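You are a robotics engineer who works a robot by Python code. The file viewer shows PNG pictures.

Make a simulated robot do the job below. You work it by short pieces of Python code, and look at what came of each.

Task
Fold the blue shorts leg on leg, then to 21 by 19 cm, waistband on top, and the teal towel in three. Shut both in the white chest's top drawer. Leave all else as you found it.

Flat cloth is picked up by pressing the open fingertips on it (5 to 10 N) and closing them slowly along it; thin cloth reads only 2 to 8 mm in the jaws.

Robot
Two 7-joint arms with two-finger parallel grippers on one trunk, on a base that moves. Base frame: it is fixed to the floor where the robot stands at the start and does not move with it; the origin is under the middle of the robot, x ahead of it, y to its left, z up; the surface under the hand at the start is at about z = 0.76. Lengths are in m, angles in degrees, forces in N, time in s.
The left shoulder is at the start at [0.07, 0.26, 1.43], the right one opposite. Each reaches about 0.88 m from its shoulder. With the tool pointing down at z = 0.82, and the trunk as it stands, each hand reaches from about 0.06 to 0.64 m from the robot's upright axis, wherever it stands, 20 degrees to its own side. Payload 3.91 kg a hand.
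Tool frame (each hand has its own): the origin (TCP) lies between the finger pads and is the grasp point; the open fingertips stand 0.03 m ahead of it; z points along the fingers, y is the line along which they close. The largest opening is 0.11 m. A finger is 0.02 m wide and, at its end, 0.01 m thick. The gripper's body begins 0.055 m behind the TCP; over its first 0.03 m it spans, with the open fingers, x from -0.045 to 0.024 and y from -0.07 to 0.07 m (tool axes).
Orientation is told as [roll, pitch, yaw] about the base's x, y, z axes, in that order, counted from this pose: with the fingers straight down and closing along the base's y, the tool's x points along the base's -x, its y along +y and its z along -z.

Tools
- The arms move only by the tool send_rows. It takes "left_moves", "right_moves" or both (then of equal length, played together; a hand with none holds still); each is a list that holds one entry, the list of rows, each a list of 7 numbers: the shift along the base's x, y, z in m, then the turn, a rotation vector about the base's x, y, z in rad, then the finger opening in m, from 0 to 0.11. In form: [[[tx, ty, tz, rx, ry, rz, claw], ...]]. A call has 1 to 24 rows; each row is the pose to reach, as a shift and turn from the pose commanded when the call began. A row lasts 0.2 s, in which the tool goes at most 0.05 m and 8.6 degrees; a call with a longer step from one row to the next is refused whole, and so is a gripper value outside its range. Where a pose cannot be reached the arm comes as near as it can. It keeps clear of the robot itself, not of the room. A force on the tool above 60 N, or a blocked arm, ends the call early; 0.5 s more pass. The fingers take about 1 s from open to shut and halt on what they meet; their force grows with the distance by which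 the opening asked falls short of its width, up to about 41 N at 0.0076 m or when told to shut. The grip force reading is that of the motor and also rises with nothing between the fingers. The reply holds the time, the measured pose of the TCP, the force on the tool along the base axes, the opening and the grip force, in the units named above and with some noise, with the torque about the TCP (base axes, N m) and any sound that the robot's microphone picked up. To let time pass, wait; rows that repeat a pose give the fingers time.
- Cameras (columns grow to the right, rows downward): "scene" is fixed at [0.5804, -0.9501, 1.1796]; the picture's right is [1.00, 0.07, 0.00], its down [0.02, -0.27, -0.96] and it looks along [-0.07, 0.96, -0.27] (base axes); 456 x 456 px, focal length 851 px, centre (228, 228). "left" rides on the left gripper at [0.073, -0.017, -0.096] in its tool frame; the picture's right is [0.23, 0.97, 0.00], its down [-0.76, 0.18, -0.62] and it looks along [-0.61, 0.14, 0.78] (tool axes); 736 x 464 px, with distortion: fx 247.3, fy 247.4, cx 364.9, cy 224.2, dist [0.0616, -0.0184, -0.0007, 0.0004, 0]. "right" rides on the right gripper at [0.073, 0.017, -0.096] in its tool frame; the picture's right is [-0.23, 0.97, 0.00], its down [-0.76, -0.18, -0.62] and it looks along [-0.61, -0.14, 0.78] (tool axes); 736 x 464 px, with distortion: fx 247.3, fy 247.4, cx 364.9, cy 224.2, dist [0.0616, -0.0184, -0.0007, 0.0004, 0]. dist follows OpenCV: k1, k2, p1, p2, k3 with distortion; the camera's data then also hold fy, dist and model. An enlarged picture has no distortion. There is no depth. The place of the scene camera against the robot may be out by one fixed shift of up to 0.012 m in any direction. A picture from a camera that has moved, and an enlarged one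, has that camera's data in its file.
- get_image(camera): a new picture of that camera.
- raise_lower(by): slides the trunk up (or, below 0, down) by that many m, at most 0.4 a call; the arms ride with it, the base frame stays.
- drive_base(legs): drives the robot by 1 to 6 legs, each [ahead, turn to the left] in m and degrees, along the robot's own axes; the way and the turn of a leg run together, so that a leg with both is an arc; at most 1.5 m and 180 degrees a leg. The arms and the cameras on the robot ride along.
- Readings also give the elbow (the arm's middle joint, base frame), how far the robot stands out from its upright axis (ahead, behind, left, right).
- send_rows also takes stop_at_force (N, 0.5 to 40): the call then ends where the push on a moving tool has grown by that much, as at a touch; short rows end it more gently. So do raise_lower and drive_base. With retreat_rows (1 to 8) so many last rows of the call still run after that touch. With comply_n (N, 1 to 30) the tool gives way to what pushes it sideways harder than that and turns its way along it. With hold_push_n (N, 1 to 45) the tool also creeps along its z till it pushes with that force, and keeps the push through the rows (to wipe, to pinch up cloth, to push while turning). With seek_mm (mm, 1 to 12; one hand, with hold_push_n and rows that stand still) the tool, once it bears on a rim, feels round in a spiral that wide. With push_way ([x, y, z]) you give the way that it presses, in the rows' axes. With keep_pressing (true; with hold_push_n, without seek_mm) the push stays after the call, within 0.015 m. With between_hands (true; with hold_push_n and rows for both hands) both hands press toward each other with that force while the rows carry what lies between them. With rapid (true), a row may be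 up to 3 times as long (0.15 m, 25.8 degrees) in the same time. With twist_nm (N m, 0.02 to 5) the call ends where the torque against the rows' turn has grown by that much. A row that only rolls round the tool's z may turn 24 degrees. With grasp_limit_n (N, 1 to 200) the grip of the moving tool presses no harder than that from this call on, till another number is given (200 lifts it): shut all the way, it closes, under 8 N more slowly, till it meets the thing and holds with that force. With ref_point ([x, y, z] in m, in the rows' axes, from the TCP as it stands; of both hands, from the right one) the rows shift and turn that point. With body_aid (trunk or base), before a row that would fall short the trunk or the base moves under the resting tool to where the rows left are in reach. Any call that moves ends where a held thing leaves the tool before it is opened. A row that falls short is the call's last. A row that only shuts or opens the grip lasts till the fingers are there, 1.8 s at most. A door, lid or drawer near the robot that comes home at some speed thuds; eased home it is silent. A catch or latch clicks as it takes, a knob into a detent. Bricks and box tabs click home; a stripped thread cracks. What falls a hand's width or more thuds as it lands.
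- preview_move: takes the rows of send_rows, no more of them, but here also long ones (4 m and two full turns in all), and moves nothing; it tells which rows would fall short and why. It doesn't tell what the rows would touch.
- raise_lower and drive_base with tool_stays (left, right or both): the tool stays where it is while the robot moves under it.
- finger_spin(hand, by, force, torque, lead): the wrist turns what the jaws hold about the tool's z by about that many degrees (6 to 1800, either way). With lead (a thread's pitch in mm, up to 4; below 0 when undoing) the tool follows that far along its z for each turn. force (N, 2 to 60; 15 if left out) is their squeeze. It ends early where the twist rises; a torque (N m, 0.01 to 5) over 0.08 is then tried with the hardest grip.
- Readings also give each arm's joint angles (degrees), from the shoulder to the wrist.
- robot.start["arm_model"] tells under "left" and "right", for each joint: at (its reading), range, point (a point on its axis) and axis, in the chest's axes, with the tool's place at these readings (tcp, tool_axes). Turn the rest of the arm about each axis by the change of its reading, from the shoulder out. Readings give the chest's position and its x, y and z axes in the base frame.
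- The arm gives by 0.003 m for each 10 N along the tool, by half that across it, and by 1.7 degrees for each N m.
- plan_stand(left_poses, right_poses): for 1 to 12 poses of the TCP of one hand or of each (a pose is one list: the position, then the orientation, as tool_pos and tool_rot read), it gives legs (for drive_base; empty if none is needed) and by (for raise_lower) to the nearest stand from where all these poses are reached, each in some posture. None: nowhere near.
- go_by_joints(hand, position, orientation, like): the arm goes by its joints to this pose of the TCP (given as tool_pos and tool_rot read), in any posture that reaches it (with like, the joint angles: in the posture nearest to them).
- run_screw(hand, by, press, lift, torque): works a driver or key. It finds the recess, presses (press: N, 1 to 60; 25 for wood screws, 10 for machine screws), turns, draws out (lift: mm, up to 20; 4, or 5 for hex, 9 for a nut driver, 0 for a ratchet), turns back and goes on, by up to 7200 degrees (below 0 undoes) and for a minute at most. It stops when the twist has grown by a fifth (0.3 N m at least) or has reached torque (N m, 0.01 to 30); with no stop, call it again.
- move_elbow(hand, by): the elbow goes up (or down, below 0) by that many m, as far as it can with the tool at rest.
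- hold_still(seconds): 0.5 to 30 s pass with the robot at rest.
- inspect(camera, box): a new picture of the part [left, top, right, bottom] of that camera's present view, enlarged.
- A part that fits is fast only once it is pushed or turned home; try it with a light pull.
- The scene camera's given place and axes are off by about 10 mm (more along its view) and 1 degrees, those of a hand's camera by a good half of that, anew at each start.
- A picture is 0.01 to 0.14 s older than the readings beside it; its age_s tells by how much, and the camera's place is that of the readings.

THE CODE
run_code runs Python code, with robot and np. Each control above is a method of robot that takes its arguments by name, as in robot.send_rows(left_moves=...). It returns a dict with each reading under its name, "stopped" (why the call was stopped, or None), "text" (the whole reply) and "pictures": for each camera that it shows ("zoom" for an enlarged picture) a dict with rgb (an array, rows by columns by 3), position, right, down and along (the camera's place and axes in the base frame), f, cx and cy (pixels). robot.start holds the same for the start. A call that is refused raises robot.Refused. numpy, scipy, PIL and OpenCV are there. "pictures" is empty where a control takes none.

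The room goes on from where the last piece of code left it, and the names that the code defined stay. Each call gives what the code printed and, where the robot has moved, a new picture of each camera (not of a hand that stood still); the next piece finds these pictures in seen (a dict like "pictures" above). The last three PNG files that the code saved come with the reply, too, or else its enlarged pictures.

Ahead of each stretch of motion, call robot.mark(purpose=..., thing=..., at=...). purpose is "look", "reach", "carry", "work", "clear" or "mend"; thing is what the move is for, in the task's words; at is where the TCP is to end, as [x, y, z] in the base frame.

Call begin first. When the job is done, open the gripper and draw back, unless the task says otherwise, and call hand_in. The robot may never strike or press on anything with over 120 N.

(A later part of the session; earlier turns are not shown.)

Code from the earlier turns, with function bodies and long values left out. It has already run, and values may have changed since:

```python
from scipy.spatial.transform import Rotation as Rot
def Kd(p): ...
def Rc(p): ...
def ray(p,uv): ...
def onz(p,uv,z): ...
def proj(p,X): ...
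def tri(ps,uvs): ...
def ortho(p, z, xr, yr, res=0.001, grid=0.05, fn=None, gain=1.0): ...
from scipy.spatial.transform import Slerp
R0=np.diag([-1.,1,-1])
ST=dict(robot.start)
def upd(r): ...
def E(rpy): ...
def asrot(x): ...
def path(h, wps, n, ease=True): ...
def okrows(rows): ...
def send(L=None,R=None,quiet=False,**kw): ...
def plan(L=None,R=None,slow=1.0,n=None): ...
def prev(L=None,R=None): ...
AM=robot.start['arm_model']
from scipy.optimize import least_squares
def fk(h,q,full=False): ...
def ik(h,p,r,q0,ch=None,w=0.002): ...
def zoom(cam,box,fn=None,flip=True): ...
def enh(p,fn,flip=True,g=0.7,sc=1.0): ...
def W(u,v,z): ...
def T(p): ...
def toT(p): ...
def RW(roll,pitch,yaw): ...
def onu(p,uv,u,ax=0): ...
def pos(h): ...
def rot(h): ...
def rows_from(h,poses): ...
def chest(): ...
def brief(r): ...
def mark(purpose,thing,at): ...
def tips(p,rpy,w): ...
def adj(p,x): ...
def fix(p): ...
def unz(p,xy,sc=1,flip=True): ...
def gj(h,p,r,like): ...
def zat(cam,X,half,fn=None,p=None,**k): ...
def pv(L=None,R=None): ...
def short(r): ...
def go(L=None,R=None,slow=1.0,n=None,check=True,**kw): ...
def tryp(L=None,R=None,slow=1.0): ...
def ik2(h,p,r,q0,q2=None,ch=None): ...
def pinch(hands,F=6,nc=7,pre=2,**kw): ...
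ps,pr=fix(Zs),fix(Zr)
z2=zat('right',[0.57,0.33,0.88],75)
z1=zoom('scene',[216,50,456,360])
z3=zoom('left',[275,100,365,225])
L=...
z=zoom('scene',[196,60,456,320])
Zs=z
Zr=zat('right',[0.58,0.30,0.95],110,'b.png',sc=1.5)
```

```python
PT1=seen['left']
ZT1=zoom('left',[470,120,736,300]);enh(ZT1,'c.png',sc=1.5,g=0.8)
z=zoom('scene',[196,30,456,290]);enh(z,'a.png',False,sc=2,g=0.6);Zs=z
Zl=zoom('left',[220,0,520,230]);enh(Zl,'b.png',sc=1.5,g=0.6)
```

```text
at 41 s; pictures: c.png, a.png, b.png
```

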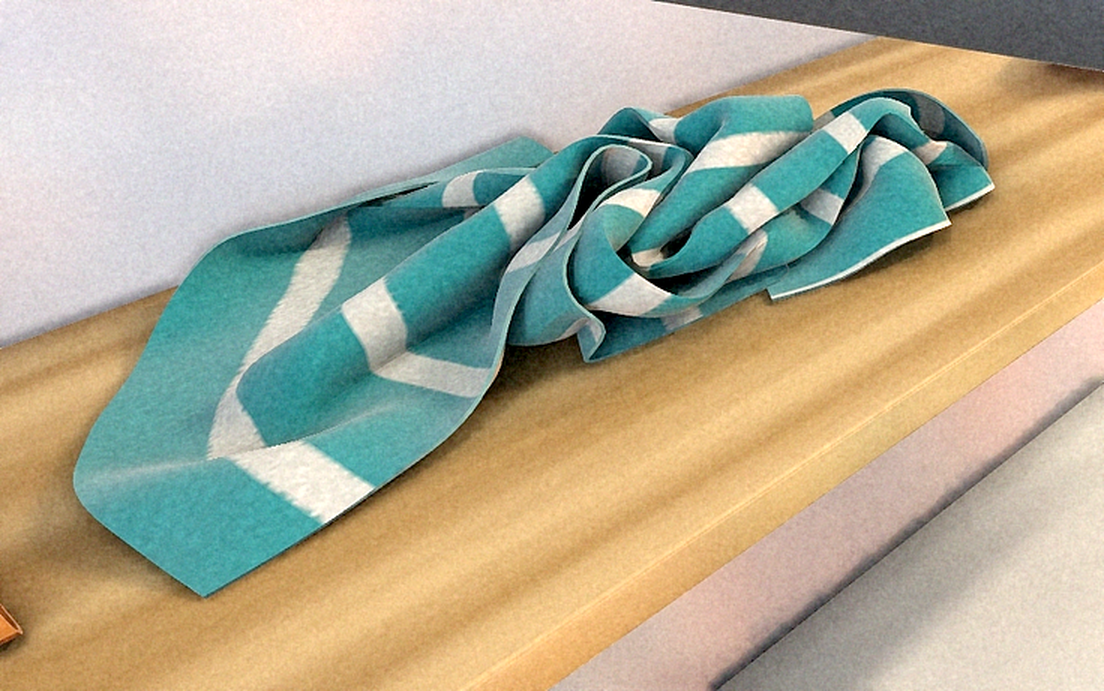

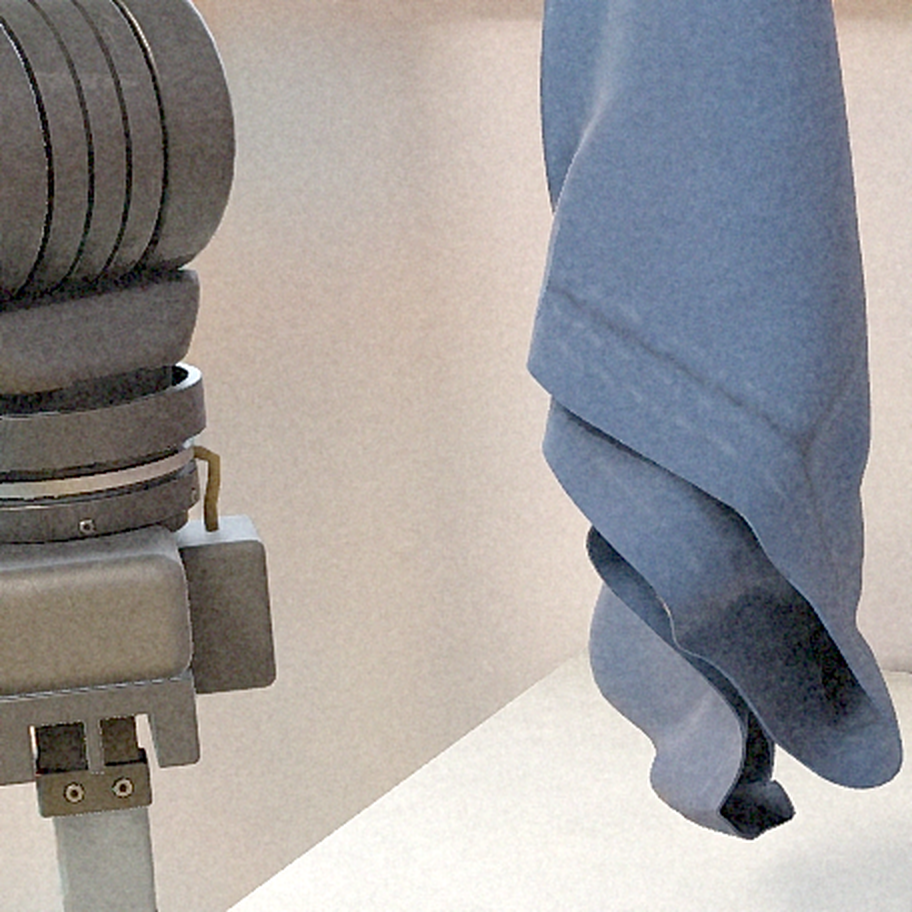

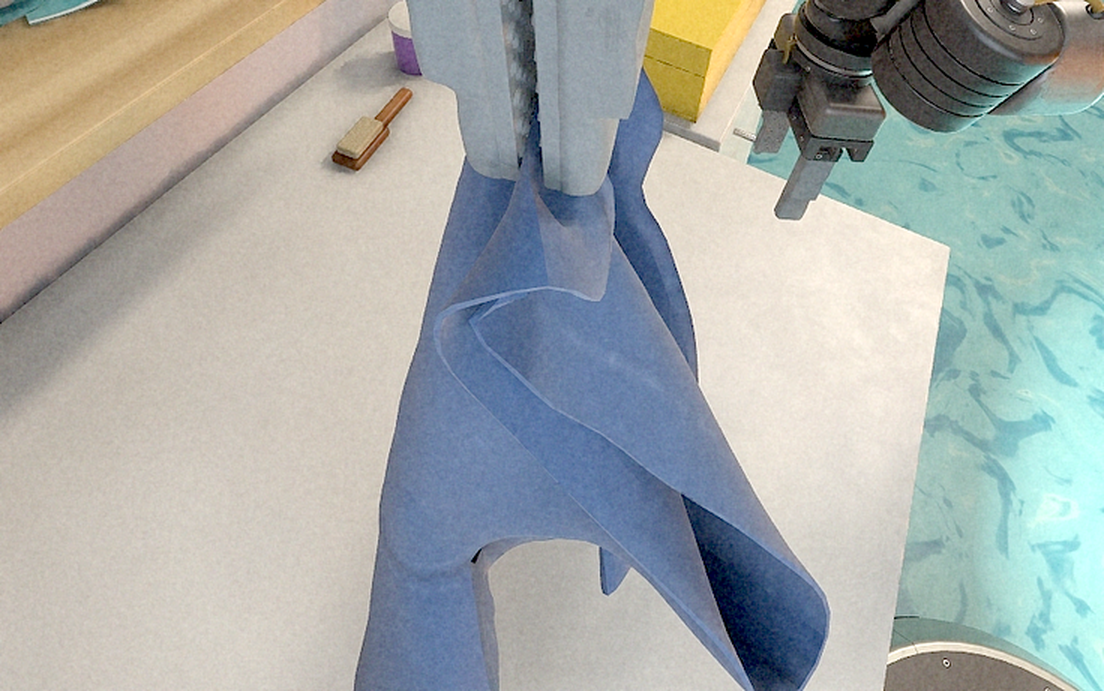

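```python
ps=fix(Zs)
for v in(0.22,0.26,0.30,0.34): print(onu(ps,[unz(Zs,(528,368),2,False)],v,1), unz(Zl,proj(fix(Zl),onu(ps,[unz(Zs,(528,368),2,False)],v,1))[0])*1.5)
for p,r_ in [([0.44,0.19,0.99],[0,-80,45]),([0.52,0.27,1.0],[0,-80,45]),([0.52,0.27,1.0],[0,-90,35]),([0.52,0.0,1.18],[0,-60,70]),([0.52,0.0,1.18],[0,-50,90]),([0.42,0.0,1.15],[0,-60,80]),([0.68,0.0,0.95],[0,-30,90]),([0.43,0.0,0.8],[0,-20,90])]:
    print(p,r_,*ik('right',p,r_,ST['right_joint angles']))
for p,r_ in [([0.52,0.3,1.18],[0,-20,-90]),([0.42,0.3,1.15],[0,-20,-90]),([0.68,0.3,0.95],[0,-10,-90]),([0.43,0.3,0.8],[0,0,-90])]:
    print(p,r_,*ik('left',p,r_,ST['left_joint angles']))
```

```text
[[0.569 0.22  1.013]] [668.253 383.919]
[[0.555 0.26  1.005]] [661.265 487.343]
[[0.541 0.3   0.998]] [652.926 610.764]
[[0.527 0.34  0.99 ]] [642.801 760.601]
[0.44, 0.19, 0.99] [0, -80, 45] [ -0.893  17.1   -70.926 104.905  26.003 -10.672   4.966] 9.081739102399636e-07 0.00034199154164011783 [ 0.179 -0.217  1.059]
[0.52, 0.27, 1.0] [0, -80, 45] [ 13.179   5.775 -75.383  90.675  27.017 -15.504  13.526] 2.707525397152742e-06 0.0007608341011266041 [ 0.269 -0.141  1.062]
[0.52, 0.27, 1.0] [0, -90, 35] [  7.177  -0.579 -73.526  81.305  38.318   0.581   9.041] 4.805770714354436e-06 0.0017009989046418848 [ 0.23  -0.1    1.056]
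[0.52, 0.0, 1.18] [0, -60, 70] [  13.814    6.728  -34.728  144.      84.    -115.     -91.797] 0.022441158391858413 13.672525811243943 [ 0.29  -0.16   1.069]
[0.52, 0.0, 1.18] [0, -50, 90] [  22.03    16.541  -51.43   144.      84.    -115.     -90.066] 0.03837786760713558 24.284298427458374 [ 0.332 -0.217  1.095]
[0.42, 0.0, 1.15] [0, -60, 80] [   0.215    3.355  -35.245  144.      84.    -115.    -108.466] 0.06338688214115197 14.560498563678696 [ 0.201 -0.138  1.051]
[0.68, 0.0, 0.95] [0, -30, 90] [ 34.48  -17.807  42.276  63.221 -53.749 -99.897 -61.989] 4.016991885642691e-05 0.0024994124210960013 [ 0.401 -0.037  1.141]
[0.43, 0.0, 0.8] [0, -20, 90] [ 26.203  30.507 -74.932  89.518 -44.634 -33.254  26.926] 9.769223964599868e-07 0.0008397040105267775 [ 0.333 -0.299  1.127]
[0.52, 0.3, 1.18] [0, -20, -90] [ 100.851   41.454 -105.996  129.071  -58.141    2.045   86.847] 1.1988068902632609e-05 0.0035317364322407247 [0.471 0.616 1.479]
[0.42, 0.3, 1.15] [0, -20, -90] [ 117.671   27.182 -147.     144.     -22.272  -15.091   91.271] 0.0068067973014177465 1.7382989984624513 [0.489 0.546 1.567]
[0.68, 0.3, 0.95] [0, -10, -90] [  72.396   19.44  -103.399   65.171  -58.483   -0.174   45.471] 1.8777992056065914e-06 0.002462868299090759 [0.52  0.485 1.312]
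[0.43, 0.3, 0.8] [0, 0, -90] [ 40.063  25.944 -93.942  89.177 -57.91  -43.042  51.722] 5.088509150909927e-06 0.0031339268273049333 [0.398 0.525 1.158]
at 41 s; pictures: none, as the robot has not moved
```

```python
R=[([0.50,0.06,0.96],[0,-45,35],0.06),([0.47,0.22,0.995],[0,-85,35],0.06)]
tryp(None,R)
mark('reach','blue shorts',[0.56,0.29,1.02])
r=go(None,R,slow=1.2)
Zs=zoom('scene',[256,60,416,220]);enh(Zs,'a.png',False,sc=2,g=0.6)
Zr=zat('right',[0.55,0.28,1.01],90,'b.png',sc=1.5)
```

```text
12 right hand would fall short: row 4, 5, 6, 7, 8, 9, 10, 11, 12 (row 4: the arm would meet the robot's body; short by 0.018 m and 5.0 degrees; another posture of the arm reaches the last pose; with body_aid the robot looks for a place from which the rows are in reach)
Traceback (most recent call last):
  File "code38", line 5, in <module>
    r=go(None,R,slow=1.2)
  File "code24", line 14, in go
    if 'every row' not in t: raise RuntimeError(t)
                             ^^^^^^^^^^^^^^^^^^^^^
RuntimeError: right hand would fall short: row 4, 5, 6, 7, 8, 9, 10, 11, 12 (row 4: the arm would meet the robot's body; short by 0.018 m and 5.0 degrees; another posture of the arm reaches the last pose; with body_aid the robot looks for a place from which the rows are in reach)
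at 44 s; pictures: scene
```

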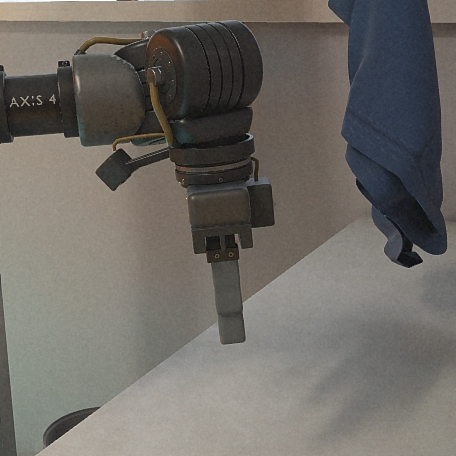

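```python
def pw(L=None,R=None):
    t=pv(L,R);return 'ok' if 'every row' in t else t[:230]
for v0 in(0.28,0.18):
  for yaw in(35,50,65):
    for pit in(-85,-65):
        d=E([0,pit,yaw]).apply([0,0,-1]);gp=np.array([0.555,v0,1.015])
        R=[(gp-0.10*d,[0,pit,yaw],0.06),(gp,[0,pit,yaw],0.06),([0.58,0.0,1.12],[0,-60,70],0)]
        print(v0,yaw,pit,pw(None,R))
```

```text
0.28 35 -85 right hand would fall short: row 1, 2, 3 (row 1: the arm would meet the robot's body; short by 0.24 m and 61.0 degrees; another posture of the arm reaches the last pose; with body_aid the robot looks for a place from which the row
0.28 35 -65 ok
0.28 50 -85 right hand would fall short: row 1, 2, 3 (row 1: the arm would meet the robot's body; short by 0.227 m and 65.0 degrees; another posture of the arm reaches the last pose; with body_aid the robot looks for a place from which the ro
0.28 50 -65 right hand would fall short: row 1, 2, 3 (row 1: the arm would meet the robot's body; short by 0.196 m and 40.0 degrees; another posture of the arm reaches the last pose; with body_aid the robot looks for a place from which the ro
0.28 65 -85 right hand would fall short: row 1, 2, 3 (row 1: the arm would meet the robot's body; short by 0.216 m and 68.0 degrees; another posture of the arm reaches the last pose; with body_aid the robot looks for a place from which the ro
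0.28 65 -65 right hand would fall short: row 1, 2, 3 (row 1: the arm would meet the robot's body; short by 0.195 m and 46.0 degrees; another posture of the arm reaches the last pose; with body_aid the robot looks for a place from which the ro
0.18 35 -85 right hand would fall short: row 1, 2, 3 (row 1: the arm would meet the robot's body; short by 0.174 m and 61.0 degrees; another posture of the arm reaches the last pose; with body_aid the robot looks for a place from which the ro
0.18 35 -65 right hand would fall short: row 1, 2, 3 (row 1: the arm would meet the robot's body; short by 0.143 m and 35.0 degrees; another posture of the arm reaches the last pose; with body_aid the robot looks for a place from which the ro
0.18 50 -85 right hand would fall short: row 1, 2, 3 (row 1: the arm would meet the robot's body; short by 0.159 m and 64.0 degrees; another posture of the arm reaches the last pose; with body_aid the robot looks for a place from which the ro
0.18 50 -65 right hand would fall short: row 1, 2, 3 (row 1: the arm would meet the robot's body; short by 0.14 m and 39.0 degrees; another posture of the arm reaches the last pose; with body_aid the robot looks for a place from which the row
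0.18 65 -85 right hand would fall short: row 1, 2, 3 (row 1: the arm would meet the robot's body; short by 0.145 m and 67.0 degrees; another posture of the arm reaches the last pose; with body_aid the robot looks for a place from which the ro
0.18 65 -65 right hand would fall short: row 1, 2, 3 (row 1: the arm would meet the robot's body; short by 0.114 m and 37.0 degrees; another posture of the arm reaches the last pose; with body_aid the robot looks for a place from which the ro
at 47 s; pictures: scene
```

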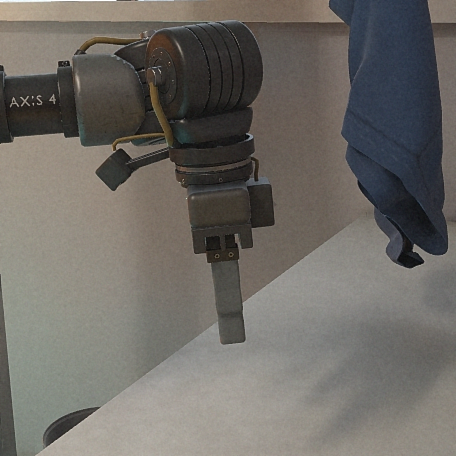

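```python
def track(h,q,poses,ch=None,steps=6):
    # least-motion tracking, to foresee the joints
    c,A=ch or chest();q=np.array(q,float);out=[]
    a,b=fk(h,q);p0=A@a+c;r0=Rot.from_matrix(A@b@R0)
    rg=np.array(AM[h]['range'])
    for p,r,*_ in poses:
        r=asrot(r);p=np.array(p,float);sl=Slerp([0,1],Rot.concatenate([r0,r]))
        for t in np.linspace(0,1,steps+1)[1:]:
            pt=A.T@(p0+(p-p0)*t-c);Rt=A.T@sl(t).as_matrix()@R0;qq=q.copy()
            def f(x):
                a,b=fk(h,x);return np.r_[(a-pt)*10,Rot.from_matrix(b@Rt.T).as_rotvec()*2,(x-qq)*2e-4]
            s=least_squares(f,np.clip(q,rg[:,0]+.01,rg[:,1]-.01),bounds=(rg[:,0],rg[:,1]),x_scale=50,max_nfev=15);q=s.x
        a,b,pts=fk(h,q,True);out.append((q.round(0),round(float(np.linalg.norm(a-pt)),3),(A@pts[3]+c).round(2)));p0,r0=p,r
    return out
pre=[0.47,0.22,1.0];rp=[0,-75,40]
for q2 in(25,35):
    q,e1,e2,el=ik2('right',pre,rp,[30,35,-85,100,0,-10,0],q2);print(q,e1,e2,el)
    for o in track('right',q,[([0.555,0.28,1.0],rp),([0.56,0.0,1.15],[0,-40,80]),([0.38,0.0,1.05],[0,-30,90]),([0.68,0.0,0.97],[0,-15,90]),([0.43,0.0,0.8],[0,0,90])]): print('   ',*o)
q0=np.array(ST['right_joint angles']);c,A=chest()
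for t in np.linspace(0,1,7):
    a,b,pts=fk('right',q0+(q-q0)*t,True);print(A@a+c,A@pts[3]+c,A@b[:,2])
```

```text
[ 15.597  12.317 -91.829 102.137  48.092 -26.28   10.954] 4.804402583814399e-06 0.0014725292355755807 [ 0.275 -0.184  1.067]
    [ 24.   3. -86.  86.  37. -27.  23.] 0.0 [ 0.33 -0.12  1.08]
    [ 74.  47. -84. 122. -51.  -6.  78.] 0.0 [ 0.45 -0.39  1.36]
    [ 60.  43. -96. 141. -55. -33.  79.] 0.0 [ 0.43 -0.37  1.28]
    [ 72.  18. -99.  68. -59.  -0.  48.] 0.0 [ 0.52 -0.22  1.31]
    [  50.   17. -111.   87.  -54.  -37.   66.] 0.0 [ 0.45 -0.21  1.18]
[ 15.597  12.318 -91.828 102.138  48.09  -26.279  10.955] 8.592503216088675e-06 0.00263327631019285 [ 0.275 -0.184  1.067]
    [ 24.   3. -86.  86.  37. -27.  23.] 0.0 [ 0.33 -0.12  1.08]
    [ 74.  47. -84. 122. -51.  -6.  78.] 0.0 [ 0.45 -0.39  1.36]
    [ 60.  43. -96. 141. -55. -33.  79.] 0.0 [ 0.43 -0.37  1.28]
    [ 72.  18. -99.  68. -59.  -0.  48.] 0.0 [ 0.52 -0.22  1.31]
    [  50.   17. -111.   87.  -54.  -37.   66.] 0.0 [ 0.45 -0.21  1.18]
[ 0.56 -0.06  0.92] [ 0.295 -0.167  1.071] [ 0.075  0.043 -0.996]
[ 0.58  -0.039  0.921] [ 0.293 -0.168  1.071] [ 0.278 -0.071 -0.958]
[ 0.593 -0.003  0.931] [ 0.29 -0.17  1.07] [ 0.492 -0.085 -0.867]
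[0.594 0.047 0.945] [ 0.287 -0.172  1.069] [ 0.675  0.004 -0.738]
[0.575 0.106 0.962] [ 0.283 -0.175  1.068] [ 0.791  0.175 -0.587]
[0.534 0.167 0.981] [ 0.279 -0.179  1.068] [ 0.815  0.395 -0.425]
[0.47 0.22 1.  ] [ 0.275 -0.184  1.067] [ 0.74   0.621 -0.259]
at 47 s; pictures: none, as the robot has not moved
```

```python
pre=[0.46,0.22,1.0]
q=ik2('right',pre,rp,q,25)[0]
mark('reach','blue shorts',[0.56,0.29,1.02])
gj('right',pre,rp,q)
Zs=zoom('scene',[256,60,416,220]);enh(Zs,'a.png',False,sc=2,g=0.6)
Zr=zat('right',[0.55,0.28,1.01],90,'b.png',sc=1.5)
```

```text
t=48.9 stop=None
  left p=[0.586 0.33  1.29 ] r=[ -0.3 -15.1 -74.9] F=[ 0.1 -0.1 -1. ] w=0.0029 gf=41.1 q=[ 118   40 -107  118  -65   19   97]
  right p=[0.46 0.22 1.  ] r=[ -0.1 -75.1  39.9] F=[-1.  -0.5  0.4] w=0.06 gf=0.0 q=[ 12  12 -89 103  46 -25   8]
at 49 s; pictures: scene, right, a.png, b.png
```

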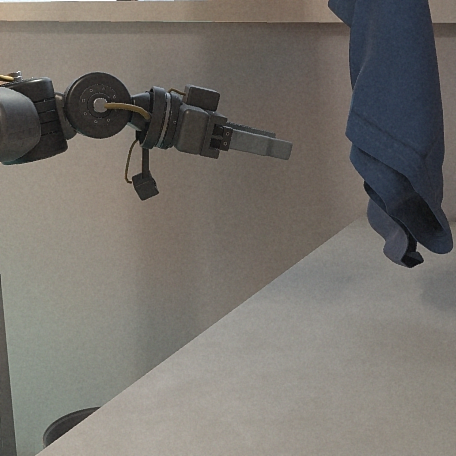

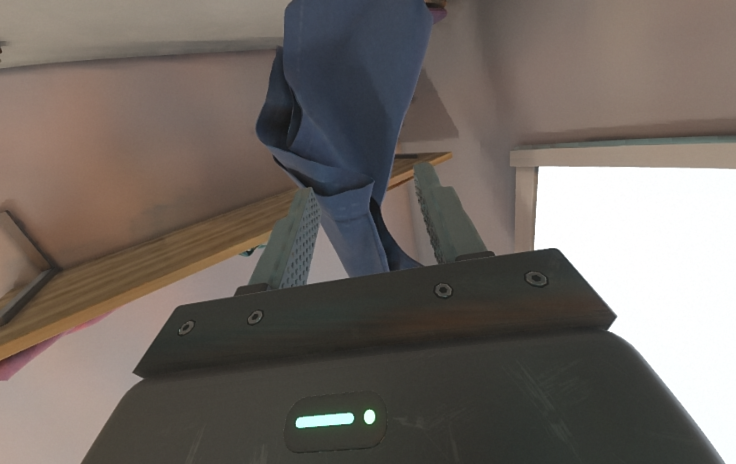

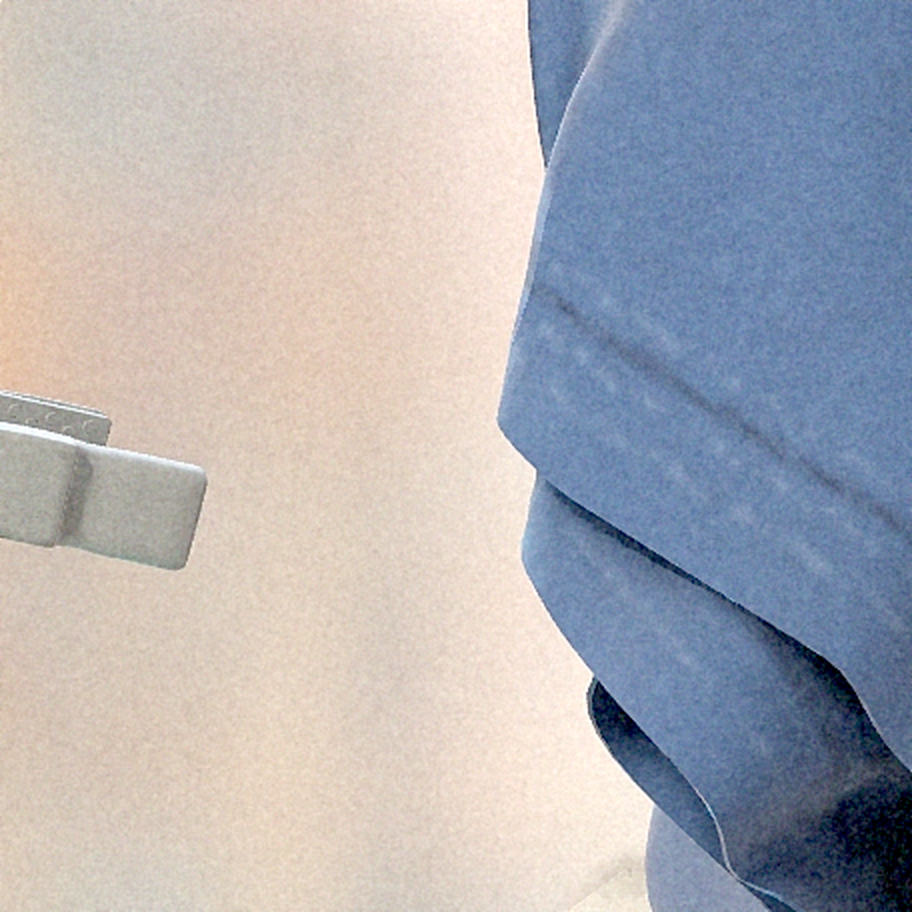

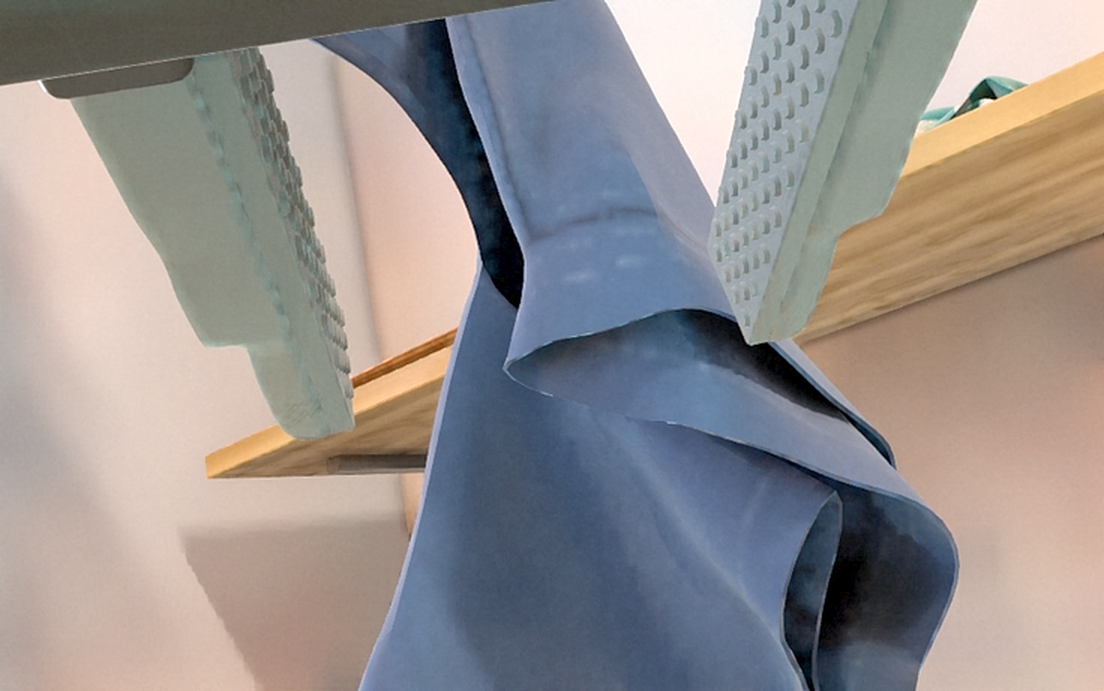

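```python
Zs=zoom('scene',[320,90,400,170]);enh(Zs,'a.png',False,sc=2,g=0.6)
Zr=zat('right',[0.55,0.28,1.01],60,'b.png',sc=1.5)
Zl=zoom('left',[290,0,440,200]);enh(Zl,'c.png',sc=1.5,g=0.6)
```

```text
at 49 s; pictures: a.png, b.png, c.png
```

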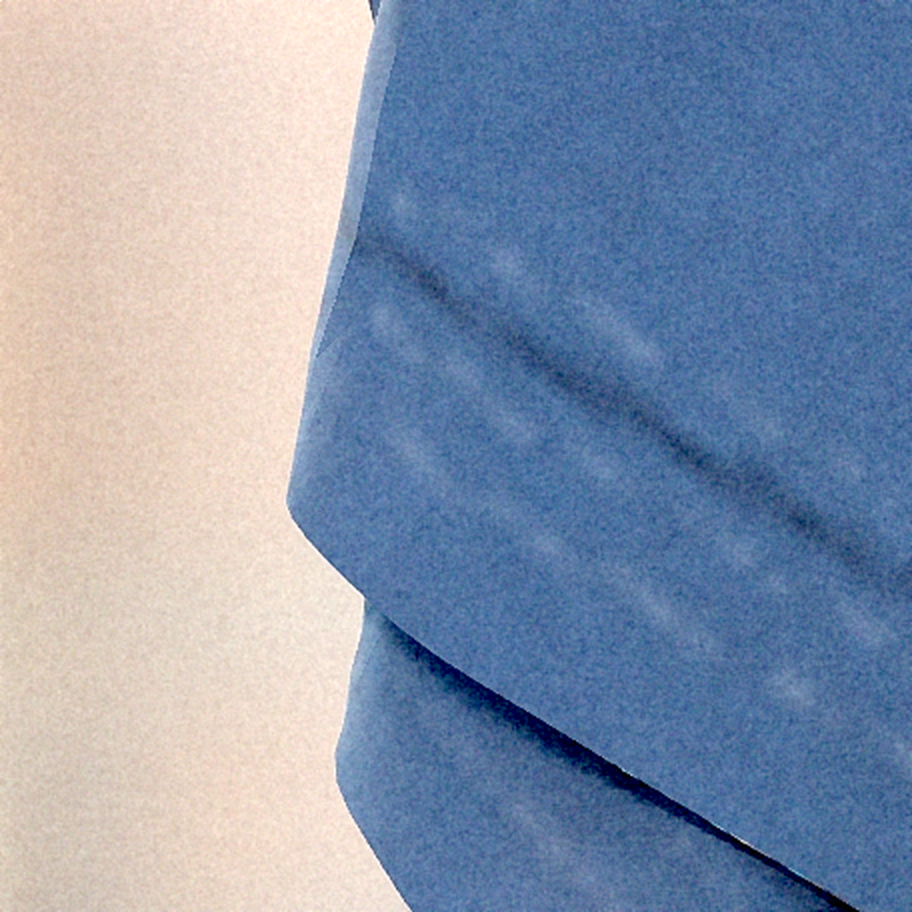

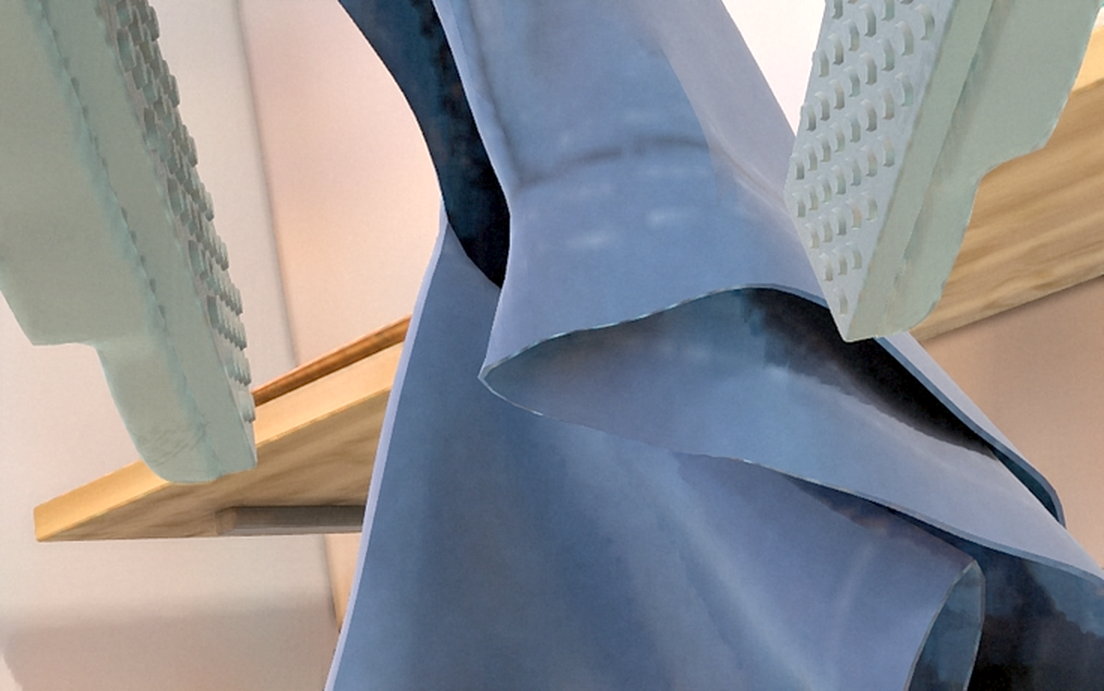

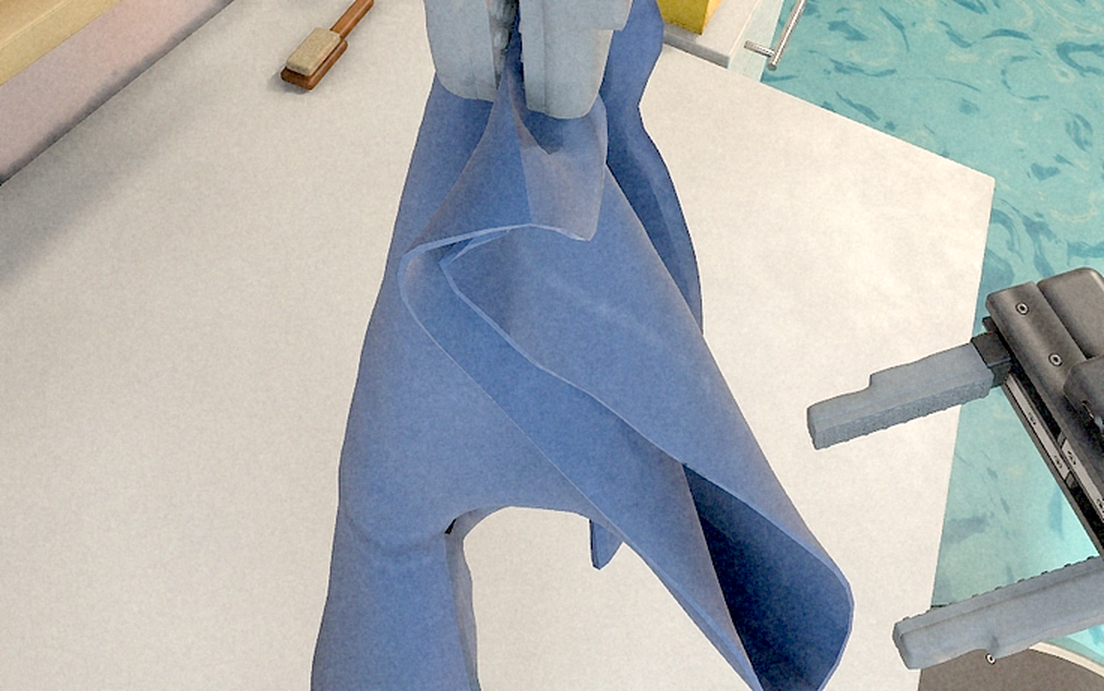

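```python
ps,pr,pl=fix(Zs),fix(Zr),fix(Zl)
print('bend',tri([ps,pr],[unz(Zs,(288,502),2,False),unz(Zr,(735,288),1.5)]))
print('bend line',tri([ps,pr],[unz(Zs,(357,238),2,False),unz(Zr,(712,148),1.5)]))
print('W1?',tri([pl,pr],[unz(Zl,(598,568),1.5),unz(Zr,(482,378),1.5)]))
print('low',tri([ps,pr],[unz(Zs,(337,765),2,False),unz(Zr,(620,440),1.5)]))
r_=ray(pr,unz(Zr,(482,378),1.5))[0]
for d in(0.19,0.21,0.23,0.25,0.27):
    X=pr['position']+d*r_;print(X,proj(ps,X)[0]*2,unz(Zl,proj(pl,X)[0])*1.5)
```

```text
bend (array([0.557, 0.25 , 1.008]), [0.0003331557451511276, 0.0003331557451512218])
bend line (array([0.563, 0.25 , 1.034]), [0.0006810996084360922, 0.0006810996084359224])
W1? (array([0.561, 0.304, 1.012]), [0.0018150832742751483, 0.0018150832742751919])
low (array([0.553, 0.271, 0.985]), [0.007726840940775873, 0.007726840940775659])
[0.515 0.269 0.998] [-35.313 539.145] [752.774 546.909]
[0.531 0.28  1.003] [147.621 486.99 ] [702.161 549.415]
[0.547 0.291 1.008] [330.029 434.984] [649.684 552.014]
[0.563 0.303 1.012] [511.915 383.128] [595.236 554.711]
[0.579 0.314 1.017] [693.279 331.42 ] [538.706 557.51 ]
at 49 s; pictures: none, as the robot has not moved
```

```python
for p in([0.585,0.33,1.29],[0.60,0.28,1.27]):
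  for y in(0,15,30,40):
    print(p,y,pw([(p,[0,-15,y],0)],None))
for y in(25,10,0):
    print(y,pw(None,[([0.48,0.24,1.0],[0,-75,y],0.05),([0.59,0.29,1.02],[0,-75,y],0.05)]))
```

```text
[0.585, 0.33, 1.29] 0 left hand would fall short: row 1 (row 1: joint 5, 7 at its end (1 is at the shoulder); short by 0.002 m and 9.0 degrees; the last pose is in reach with the trunk moved by -0.15 m; with body_aid the robot looks for a place from wh
[0.585, 0.33, 1.29] 15 left hand would fall short: row 1 (row 1: joint 5, 7 at its end (1 is at the shoulder); short by 0.001 m and 24.0 degrees; another posture of the arm reaches the last pose; with body_aid the robot looks for a place from which the 
[0.585, 0.33, 1.29] 30 left hand would fall short: row 1 (row 1: joint 5, 7 at its end (1 is at the shoulder); short by 0.001 m and 39.0 degrees; another posture of the arm reaches the last pose; with body_aid the robot looks for a place from which the 
[0.585, 0.33, 1.29] 40 left hand would fall short: row 1 (row 1: joint 5, 7 at its end (1 is at the shoulder); short by 0.001 m and 49.0 degrees; another posture of the arm reaches the last pose; with body_aid the robot looks for a place from which the 
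[0.6, 0.28, 1.27] 0 left hand would fall short: row 1 (row 1: joint 5, 7 at its end (1 is at the shoulder); short by 0.008 m and 10.0 degrees; another posture of the arm reaches the last pose; with body_aid the robot looks for a place from which the 
[0.6, 0.28, 1.27] 15 left hand would fall short: row 1 (row 1: joint 5, 7 at its end (1 is at the shoulder); short by 0.016 m and 25.0 degrees; another posture of the arm reaches the last pose; with body_aid the robot looks for a place from which the 
[0.6, 0.28, 1.27] 30 left hand would fall short: row 1 (row 1: joint 5, 7 at its end (1 is at the shoulder); short by 0.021 m and 40.0 degrees; another posture of the arm reaches the last pose; with body_aid the robot looks for a place from which the 
[0.6, 0.28, 1.27] 40 left hand would fall short: row 1 (row 1: joint 5, 7 at its end (1 is at the shoulder); short by 0.024 m and 50.0 degrees; another posture of the arm reaches the last pose; with body_aid the robot looks for a place from which the 
25 ok
10 right hand would fall short: row 1, 2 (row 1: the arm would meet the robot's body; short by 0.004 m and 4.0 degrees; the last pose is in reach with the trunk moved by -0.05 m; with body_aid the robot looks for a place from which t
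0 right hand would fall short: row 1, 2 (row 1: the arm would meet the robot's body; short by 0.01 m and 13.0 degrees; the last pose is in reach with the trunk moved by -0.05 m; with body_aid the robot looks for a place from which t
at 49 s; pictures: scene
```

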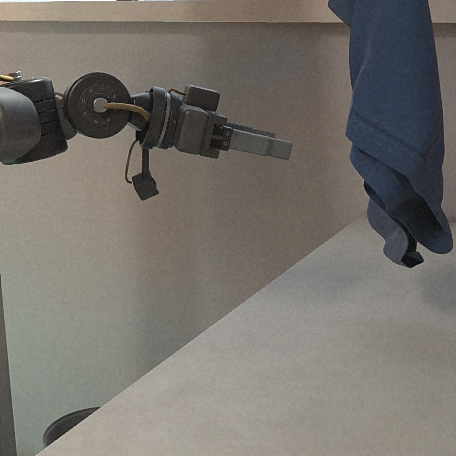

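```python
L=[([0.585,0.33,1.29],[0,-15,-13],0)];R=[([0.475,0.245,1.01],[0,-78,22],0.05)]
mark('carry','blue shorts',L[0][0])
r=go(L,R,n=16)
import time
Zs=zoom('scene',[276,60,456,240]);enh(Zs,'a.png',False,sc=2,g=0.6)
Zr=zat('right',[0.59,0.29,1.01],90,'b.png',sc=1.5)
```

```text
t=52.9 stop=None
  left p=[0.584 0.329 1.29 ] r=[  0.2 -14.8 -13.2] F=[ 0.4  0.1 -1.3] w=0.0029 gf=40.9 q=[ 121   33 -108  126  -71    6  168]
  right p=[0.475 0.245 1.01 ] r=[ -0.5 -77.8  22.9] F=[-1.1 -0.4  1.1] w=0.051 gf=0.0 q=[  5  -2 -84  92  63 -18  -2]
at 54 s; pictures: scene, right, left, a.png, b.png
```

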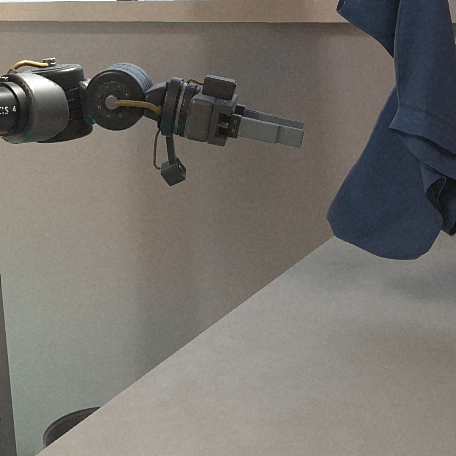

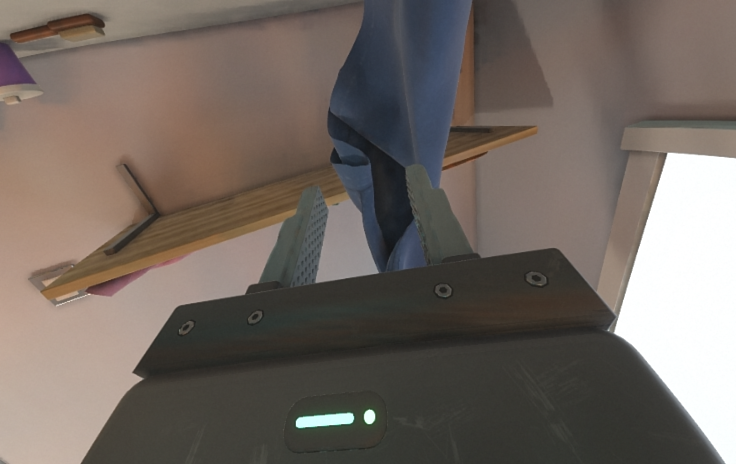

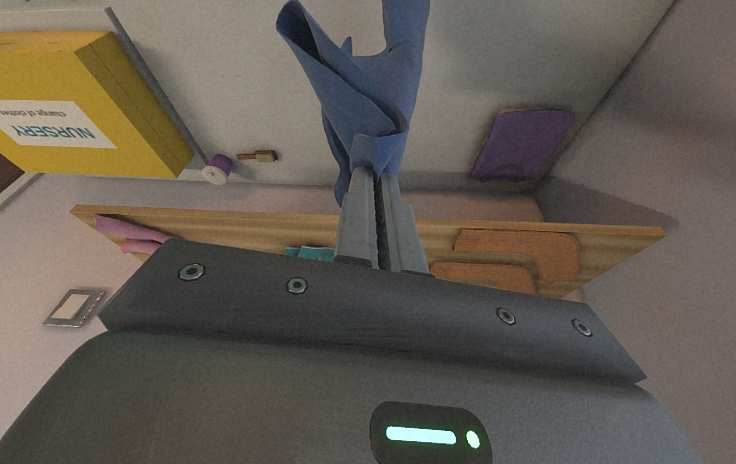

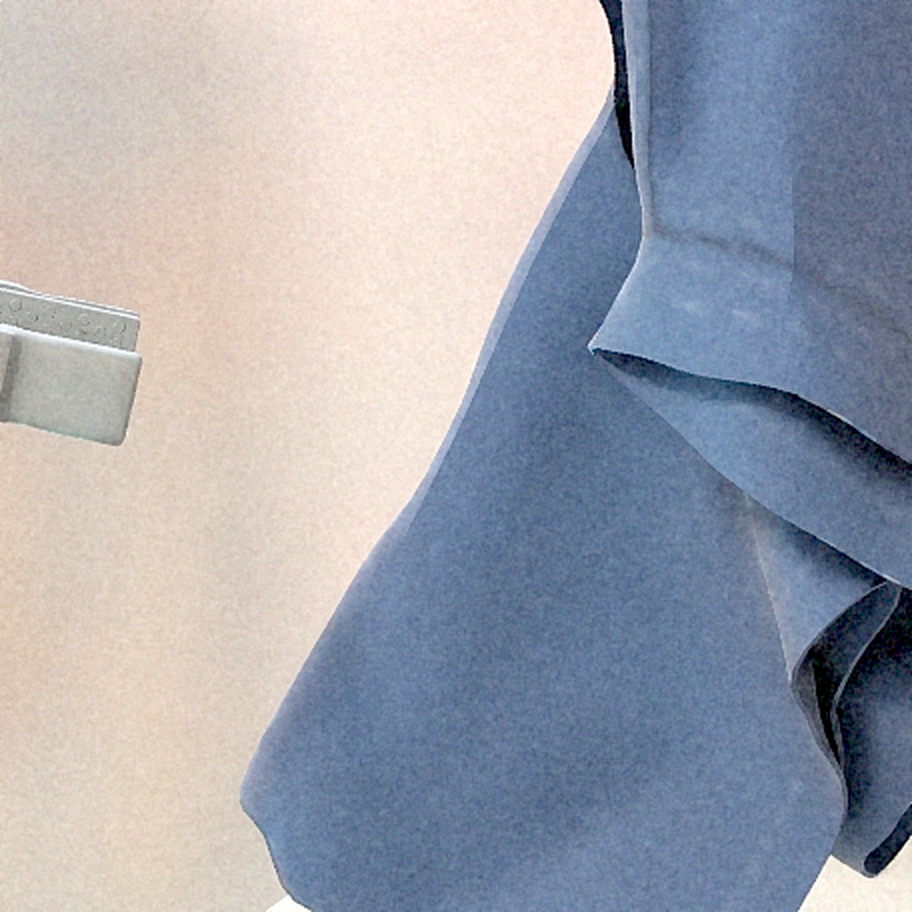

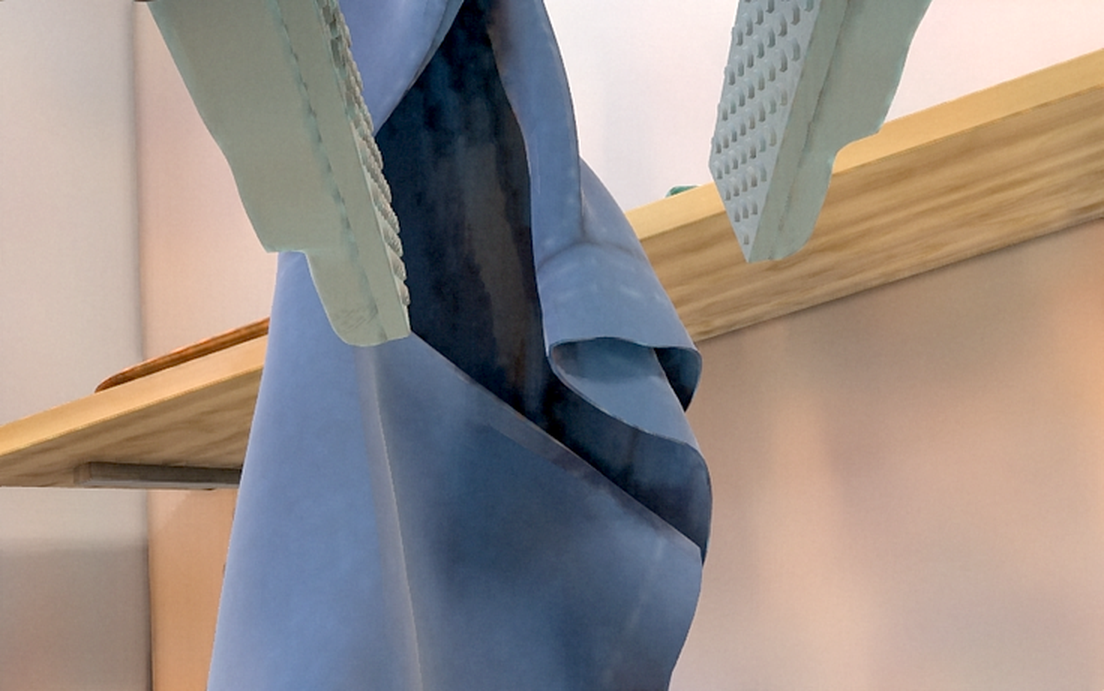

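```python
ps,pr=fix(Zs),fix(Zr)
print('W1',tri([ps,pr],[unz(Zs,(592,350),2,False),unz(Zr,(550,350),1.5)]))
print('cross',tri([ps,pr],[unz(Zs,(650,230),2,False),unz(Zr,(582,243),1.5)]))
print('bend',tri([ps,pr],[unz(Zs,(800,393),2,False),unz(Zr,(697,350),1.5)]))
Zs=zoom('scene',[276,60,456,240]);enh(Zs,'a.png',False,sc=2,g=0.6)
Zr=zat('right',[0.59,0.29,1.01],90,'b.png',sc=1.5)
```

```text
W1 (array([0.6  , 0.292, 1.011]), [0.000924607006318176, 0.0009246070063180354])
cross (array([0.615, 0.282, 1.04 ]), [0.0005209863905006636, 0.0005209863905007874])
bend (array([0.654, 0.266, 1.009]), [0.0016586637663725525, 0.0016586637663726722])
at 55 s; pictures: a.png, b.png
```

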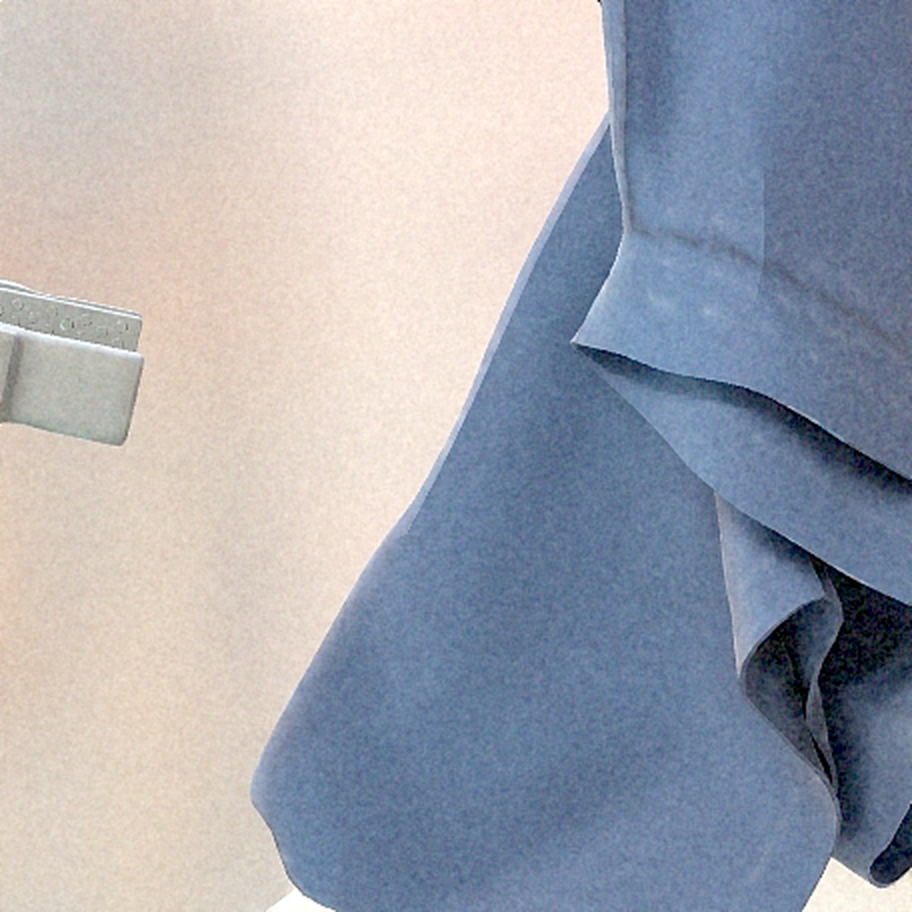

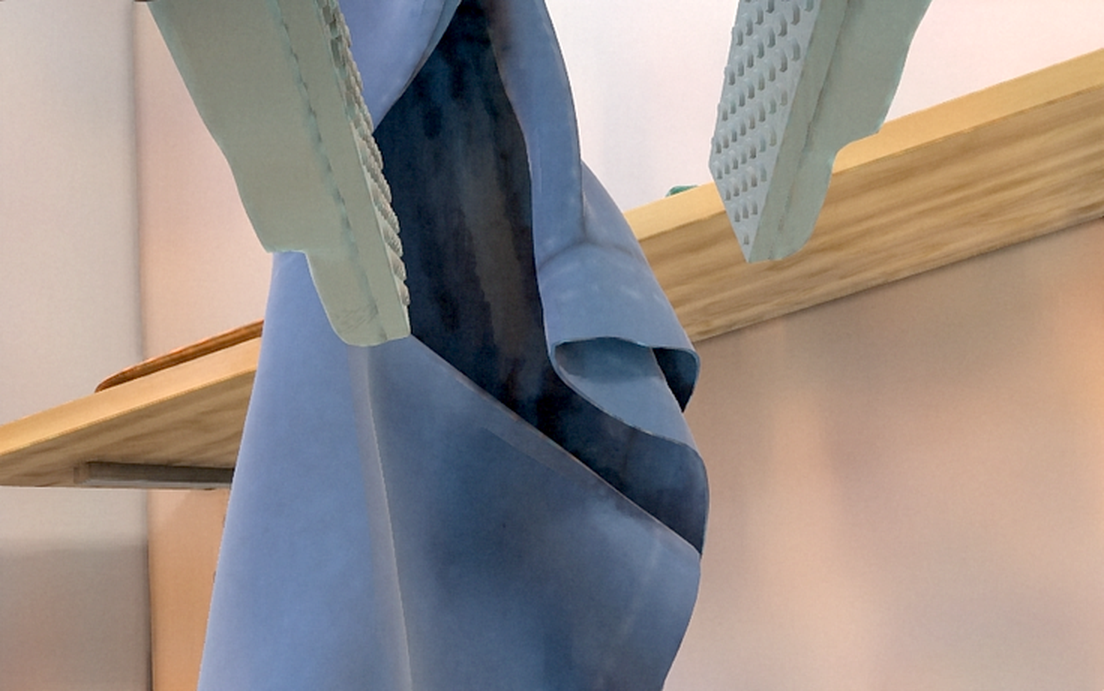

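```python
tip=np.array([0.630,0.281,1.023])
for yaw in(8,12,16,22):
    rr=[0,-82,yaw];d=E(rr).apply([0,0,-1]);R=[(tip-0.09*d,rr,0.06),(tip-0.03*d,rr,0.06)]
    if tryp(None,R,2): break
print(yaw)
mark('reach','blue shorts',R[-1][0])
r=go(None,R,slow=2.2)
Zr=zat('right',tip,100,'b.png',sc=1.5)
```

```text
6 right hand would fall short: row 2, 3, 4, 5, 6 (row 2: the arm would meet the robot's body; short by 0.016 m and 3.0 degrees; the last pose is in reach with the trunk moved by -0.05 m; with body_aid the robot looks for a place from which the rows are in reach)
6 right hand would fall short: row 2, 3, 4, 5, 6 (row 2: the arm would meet the robot's body; short by 0.008 m and 1.0 degrees; the last pose is in reach with the trunk moved by -0.05 m; with body_aid the robot looks for a place from which the rows are in reach)
6 right hand would fall short: row 3, 4, 5, 6 (row 3: the arm would meet the robot's body; short by 0.015 m and 2.0 degrees; another posture of the arm reaches the last pose; with body_aid the robot looks for a place from which the rows are in reach)
6 every row is in reach
22
t=57.7 stop=None
  left p=[0.585 0.329 1.29 ] r=[  0.2 -14.8 -13.3] F=[ 0.4  0.1 -1.2] w=0.0029 gf=40.8 q=[ 122   33 -109  126  -70    6  168]
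  right p=[0.603 0.27  1.027] r=[  1.8 -82.1  20. ] F=[-1.3 -0.5  0.9] w=0.06 gf=0.1 q=[ 22  -6 -84  75  56 -23  17]
at 58 s; pictures: scene, right, b.png
```

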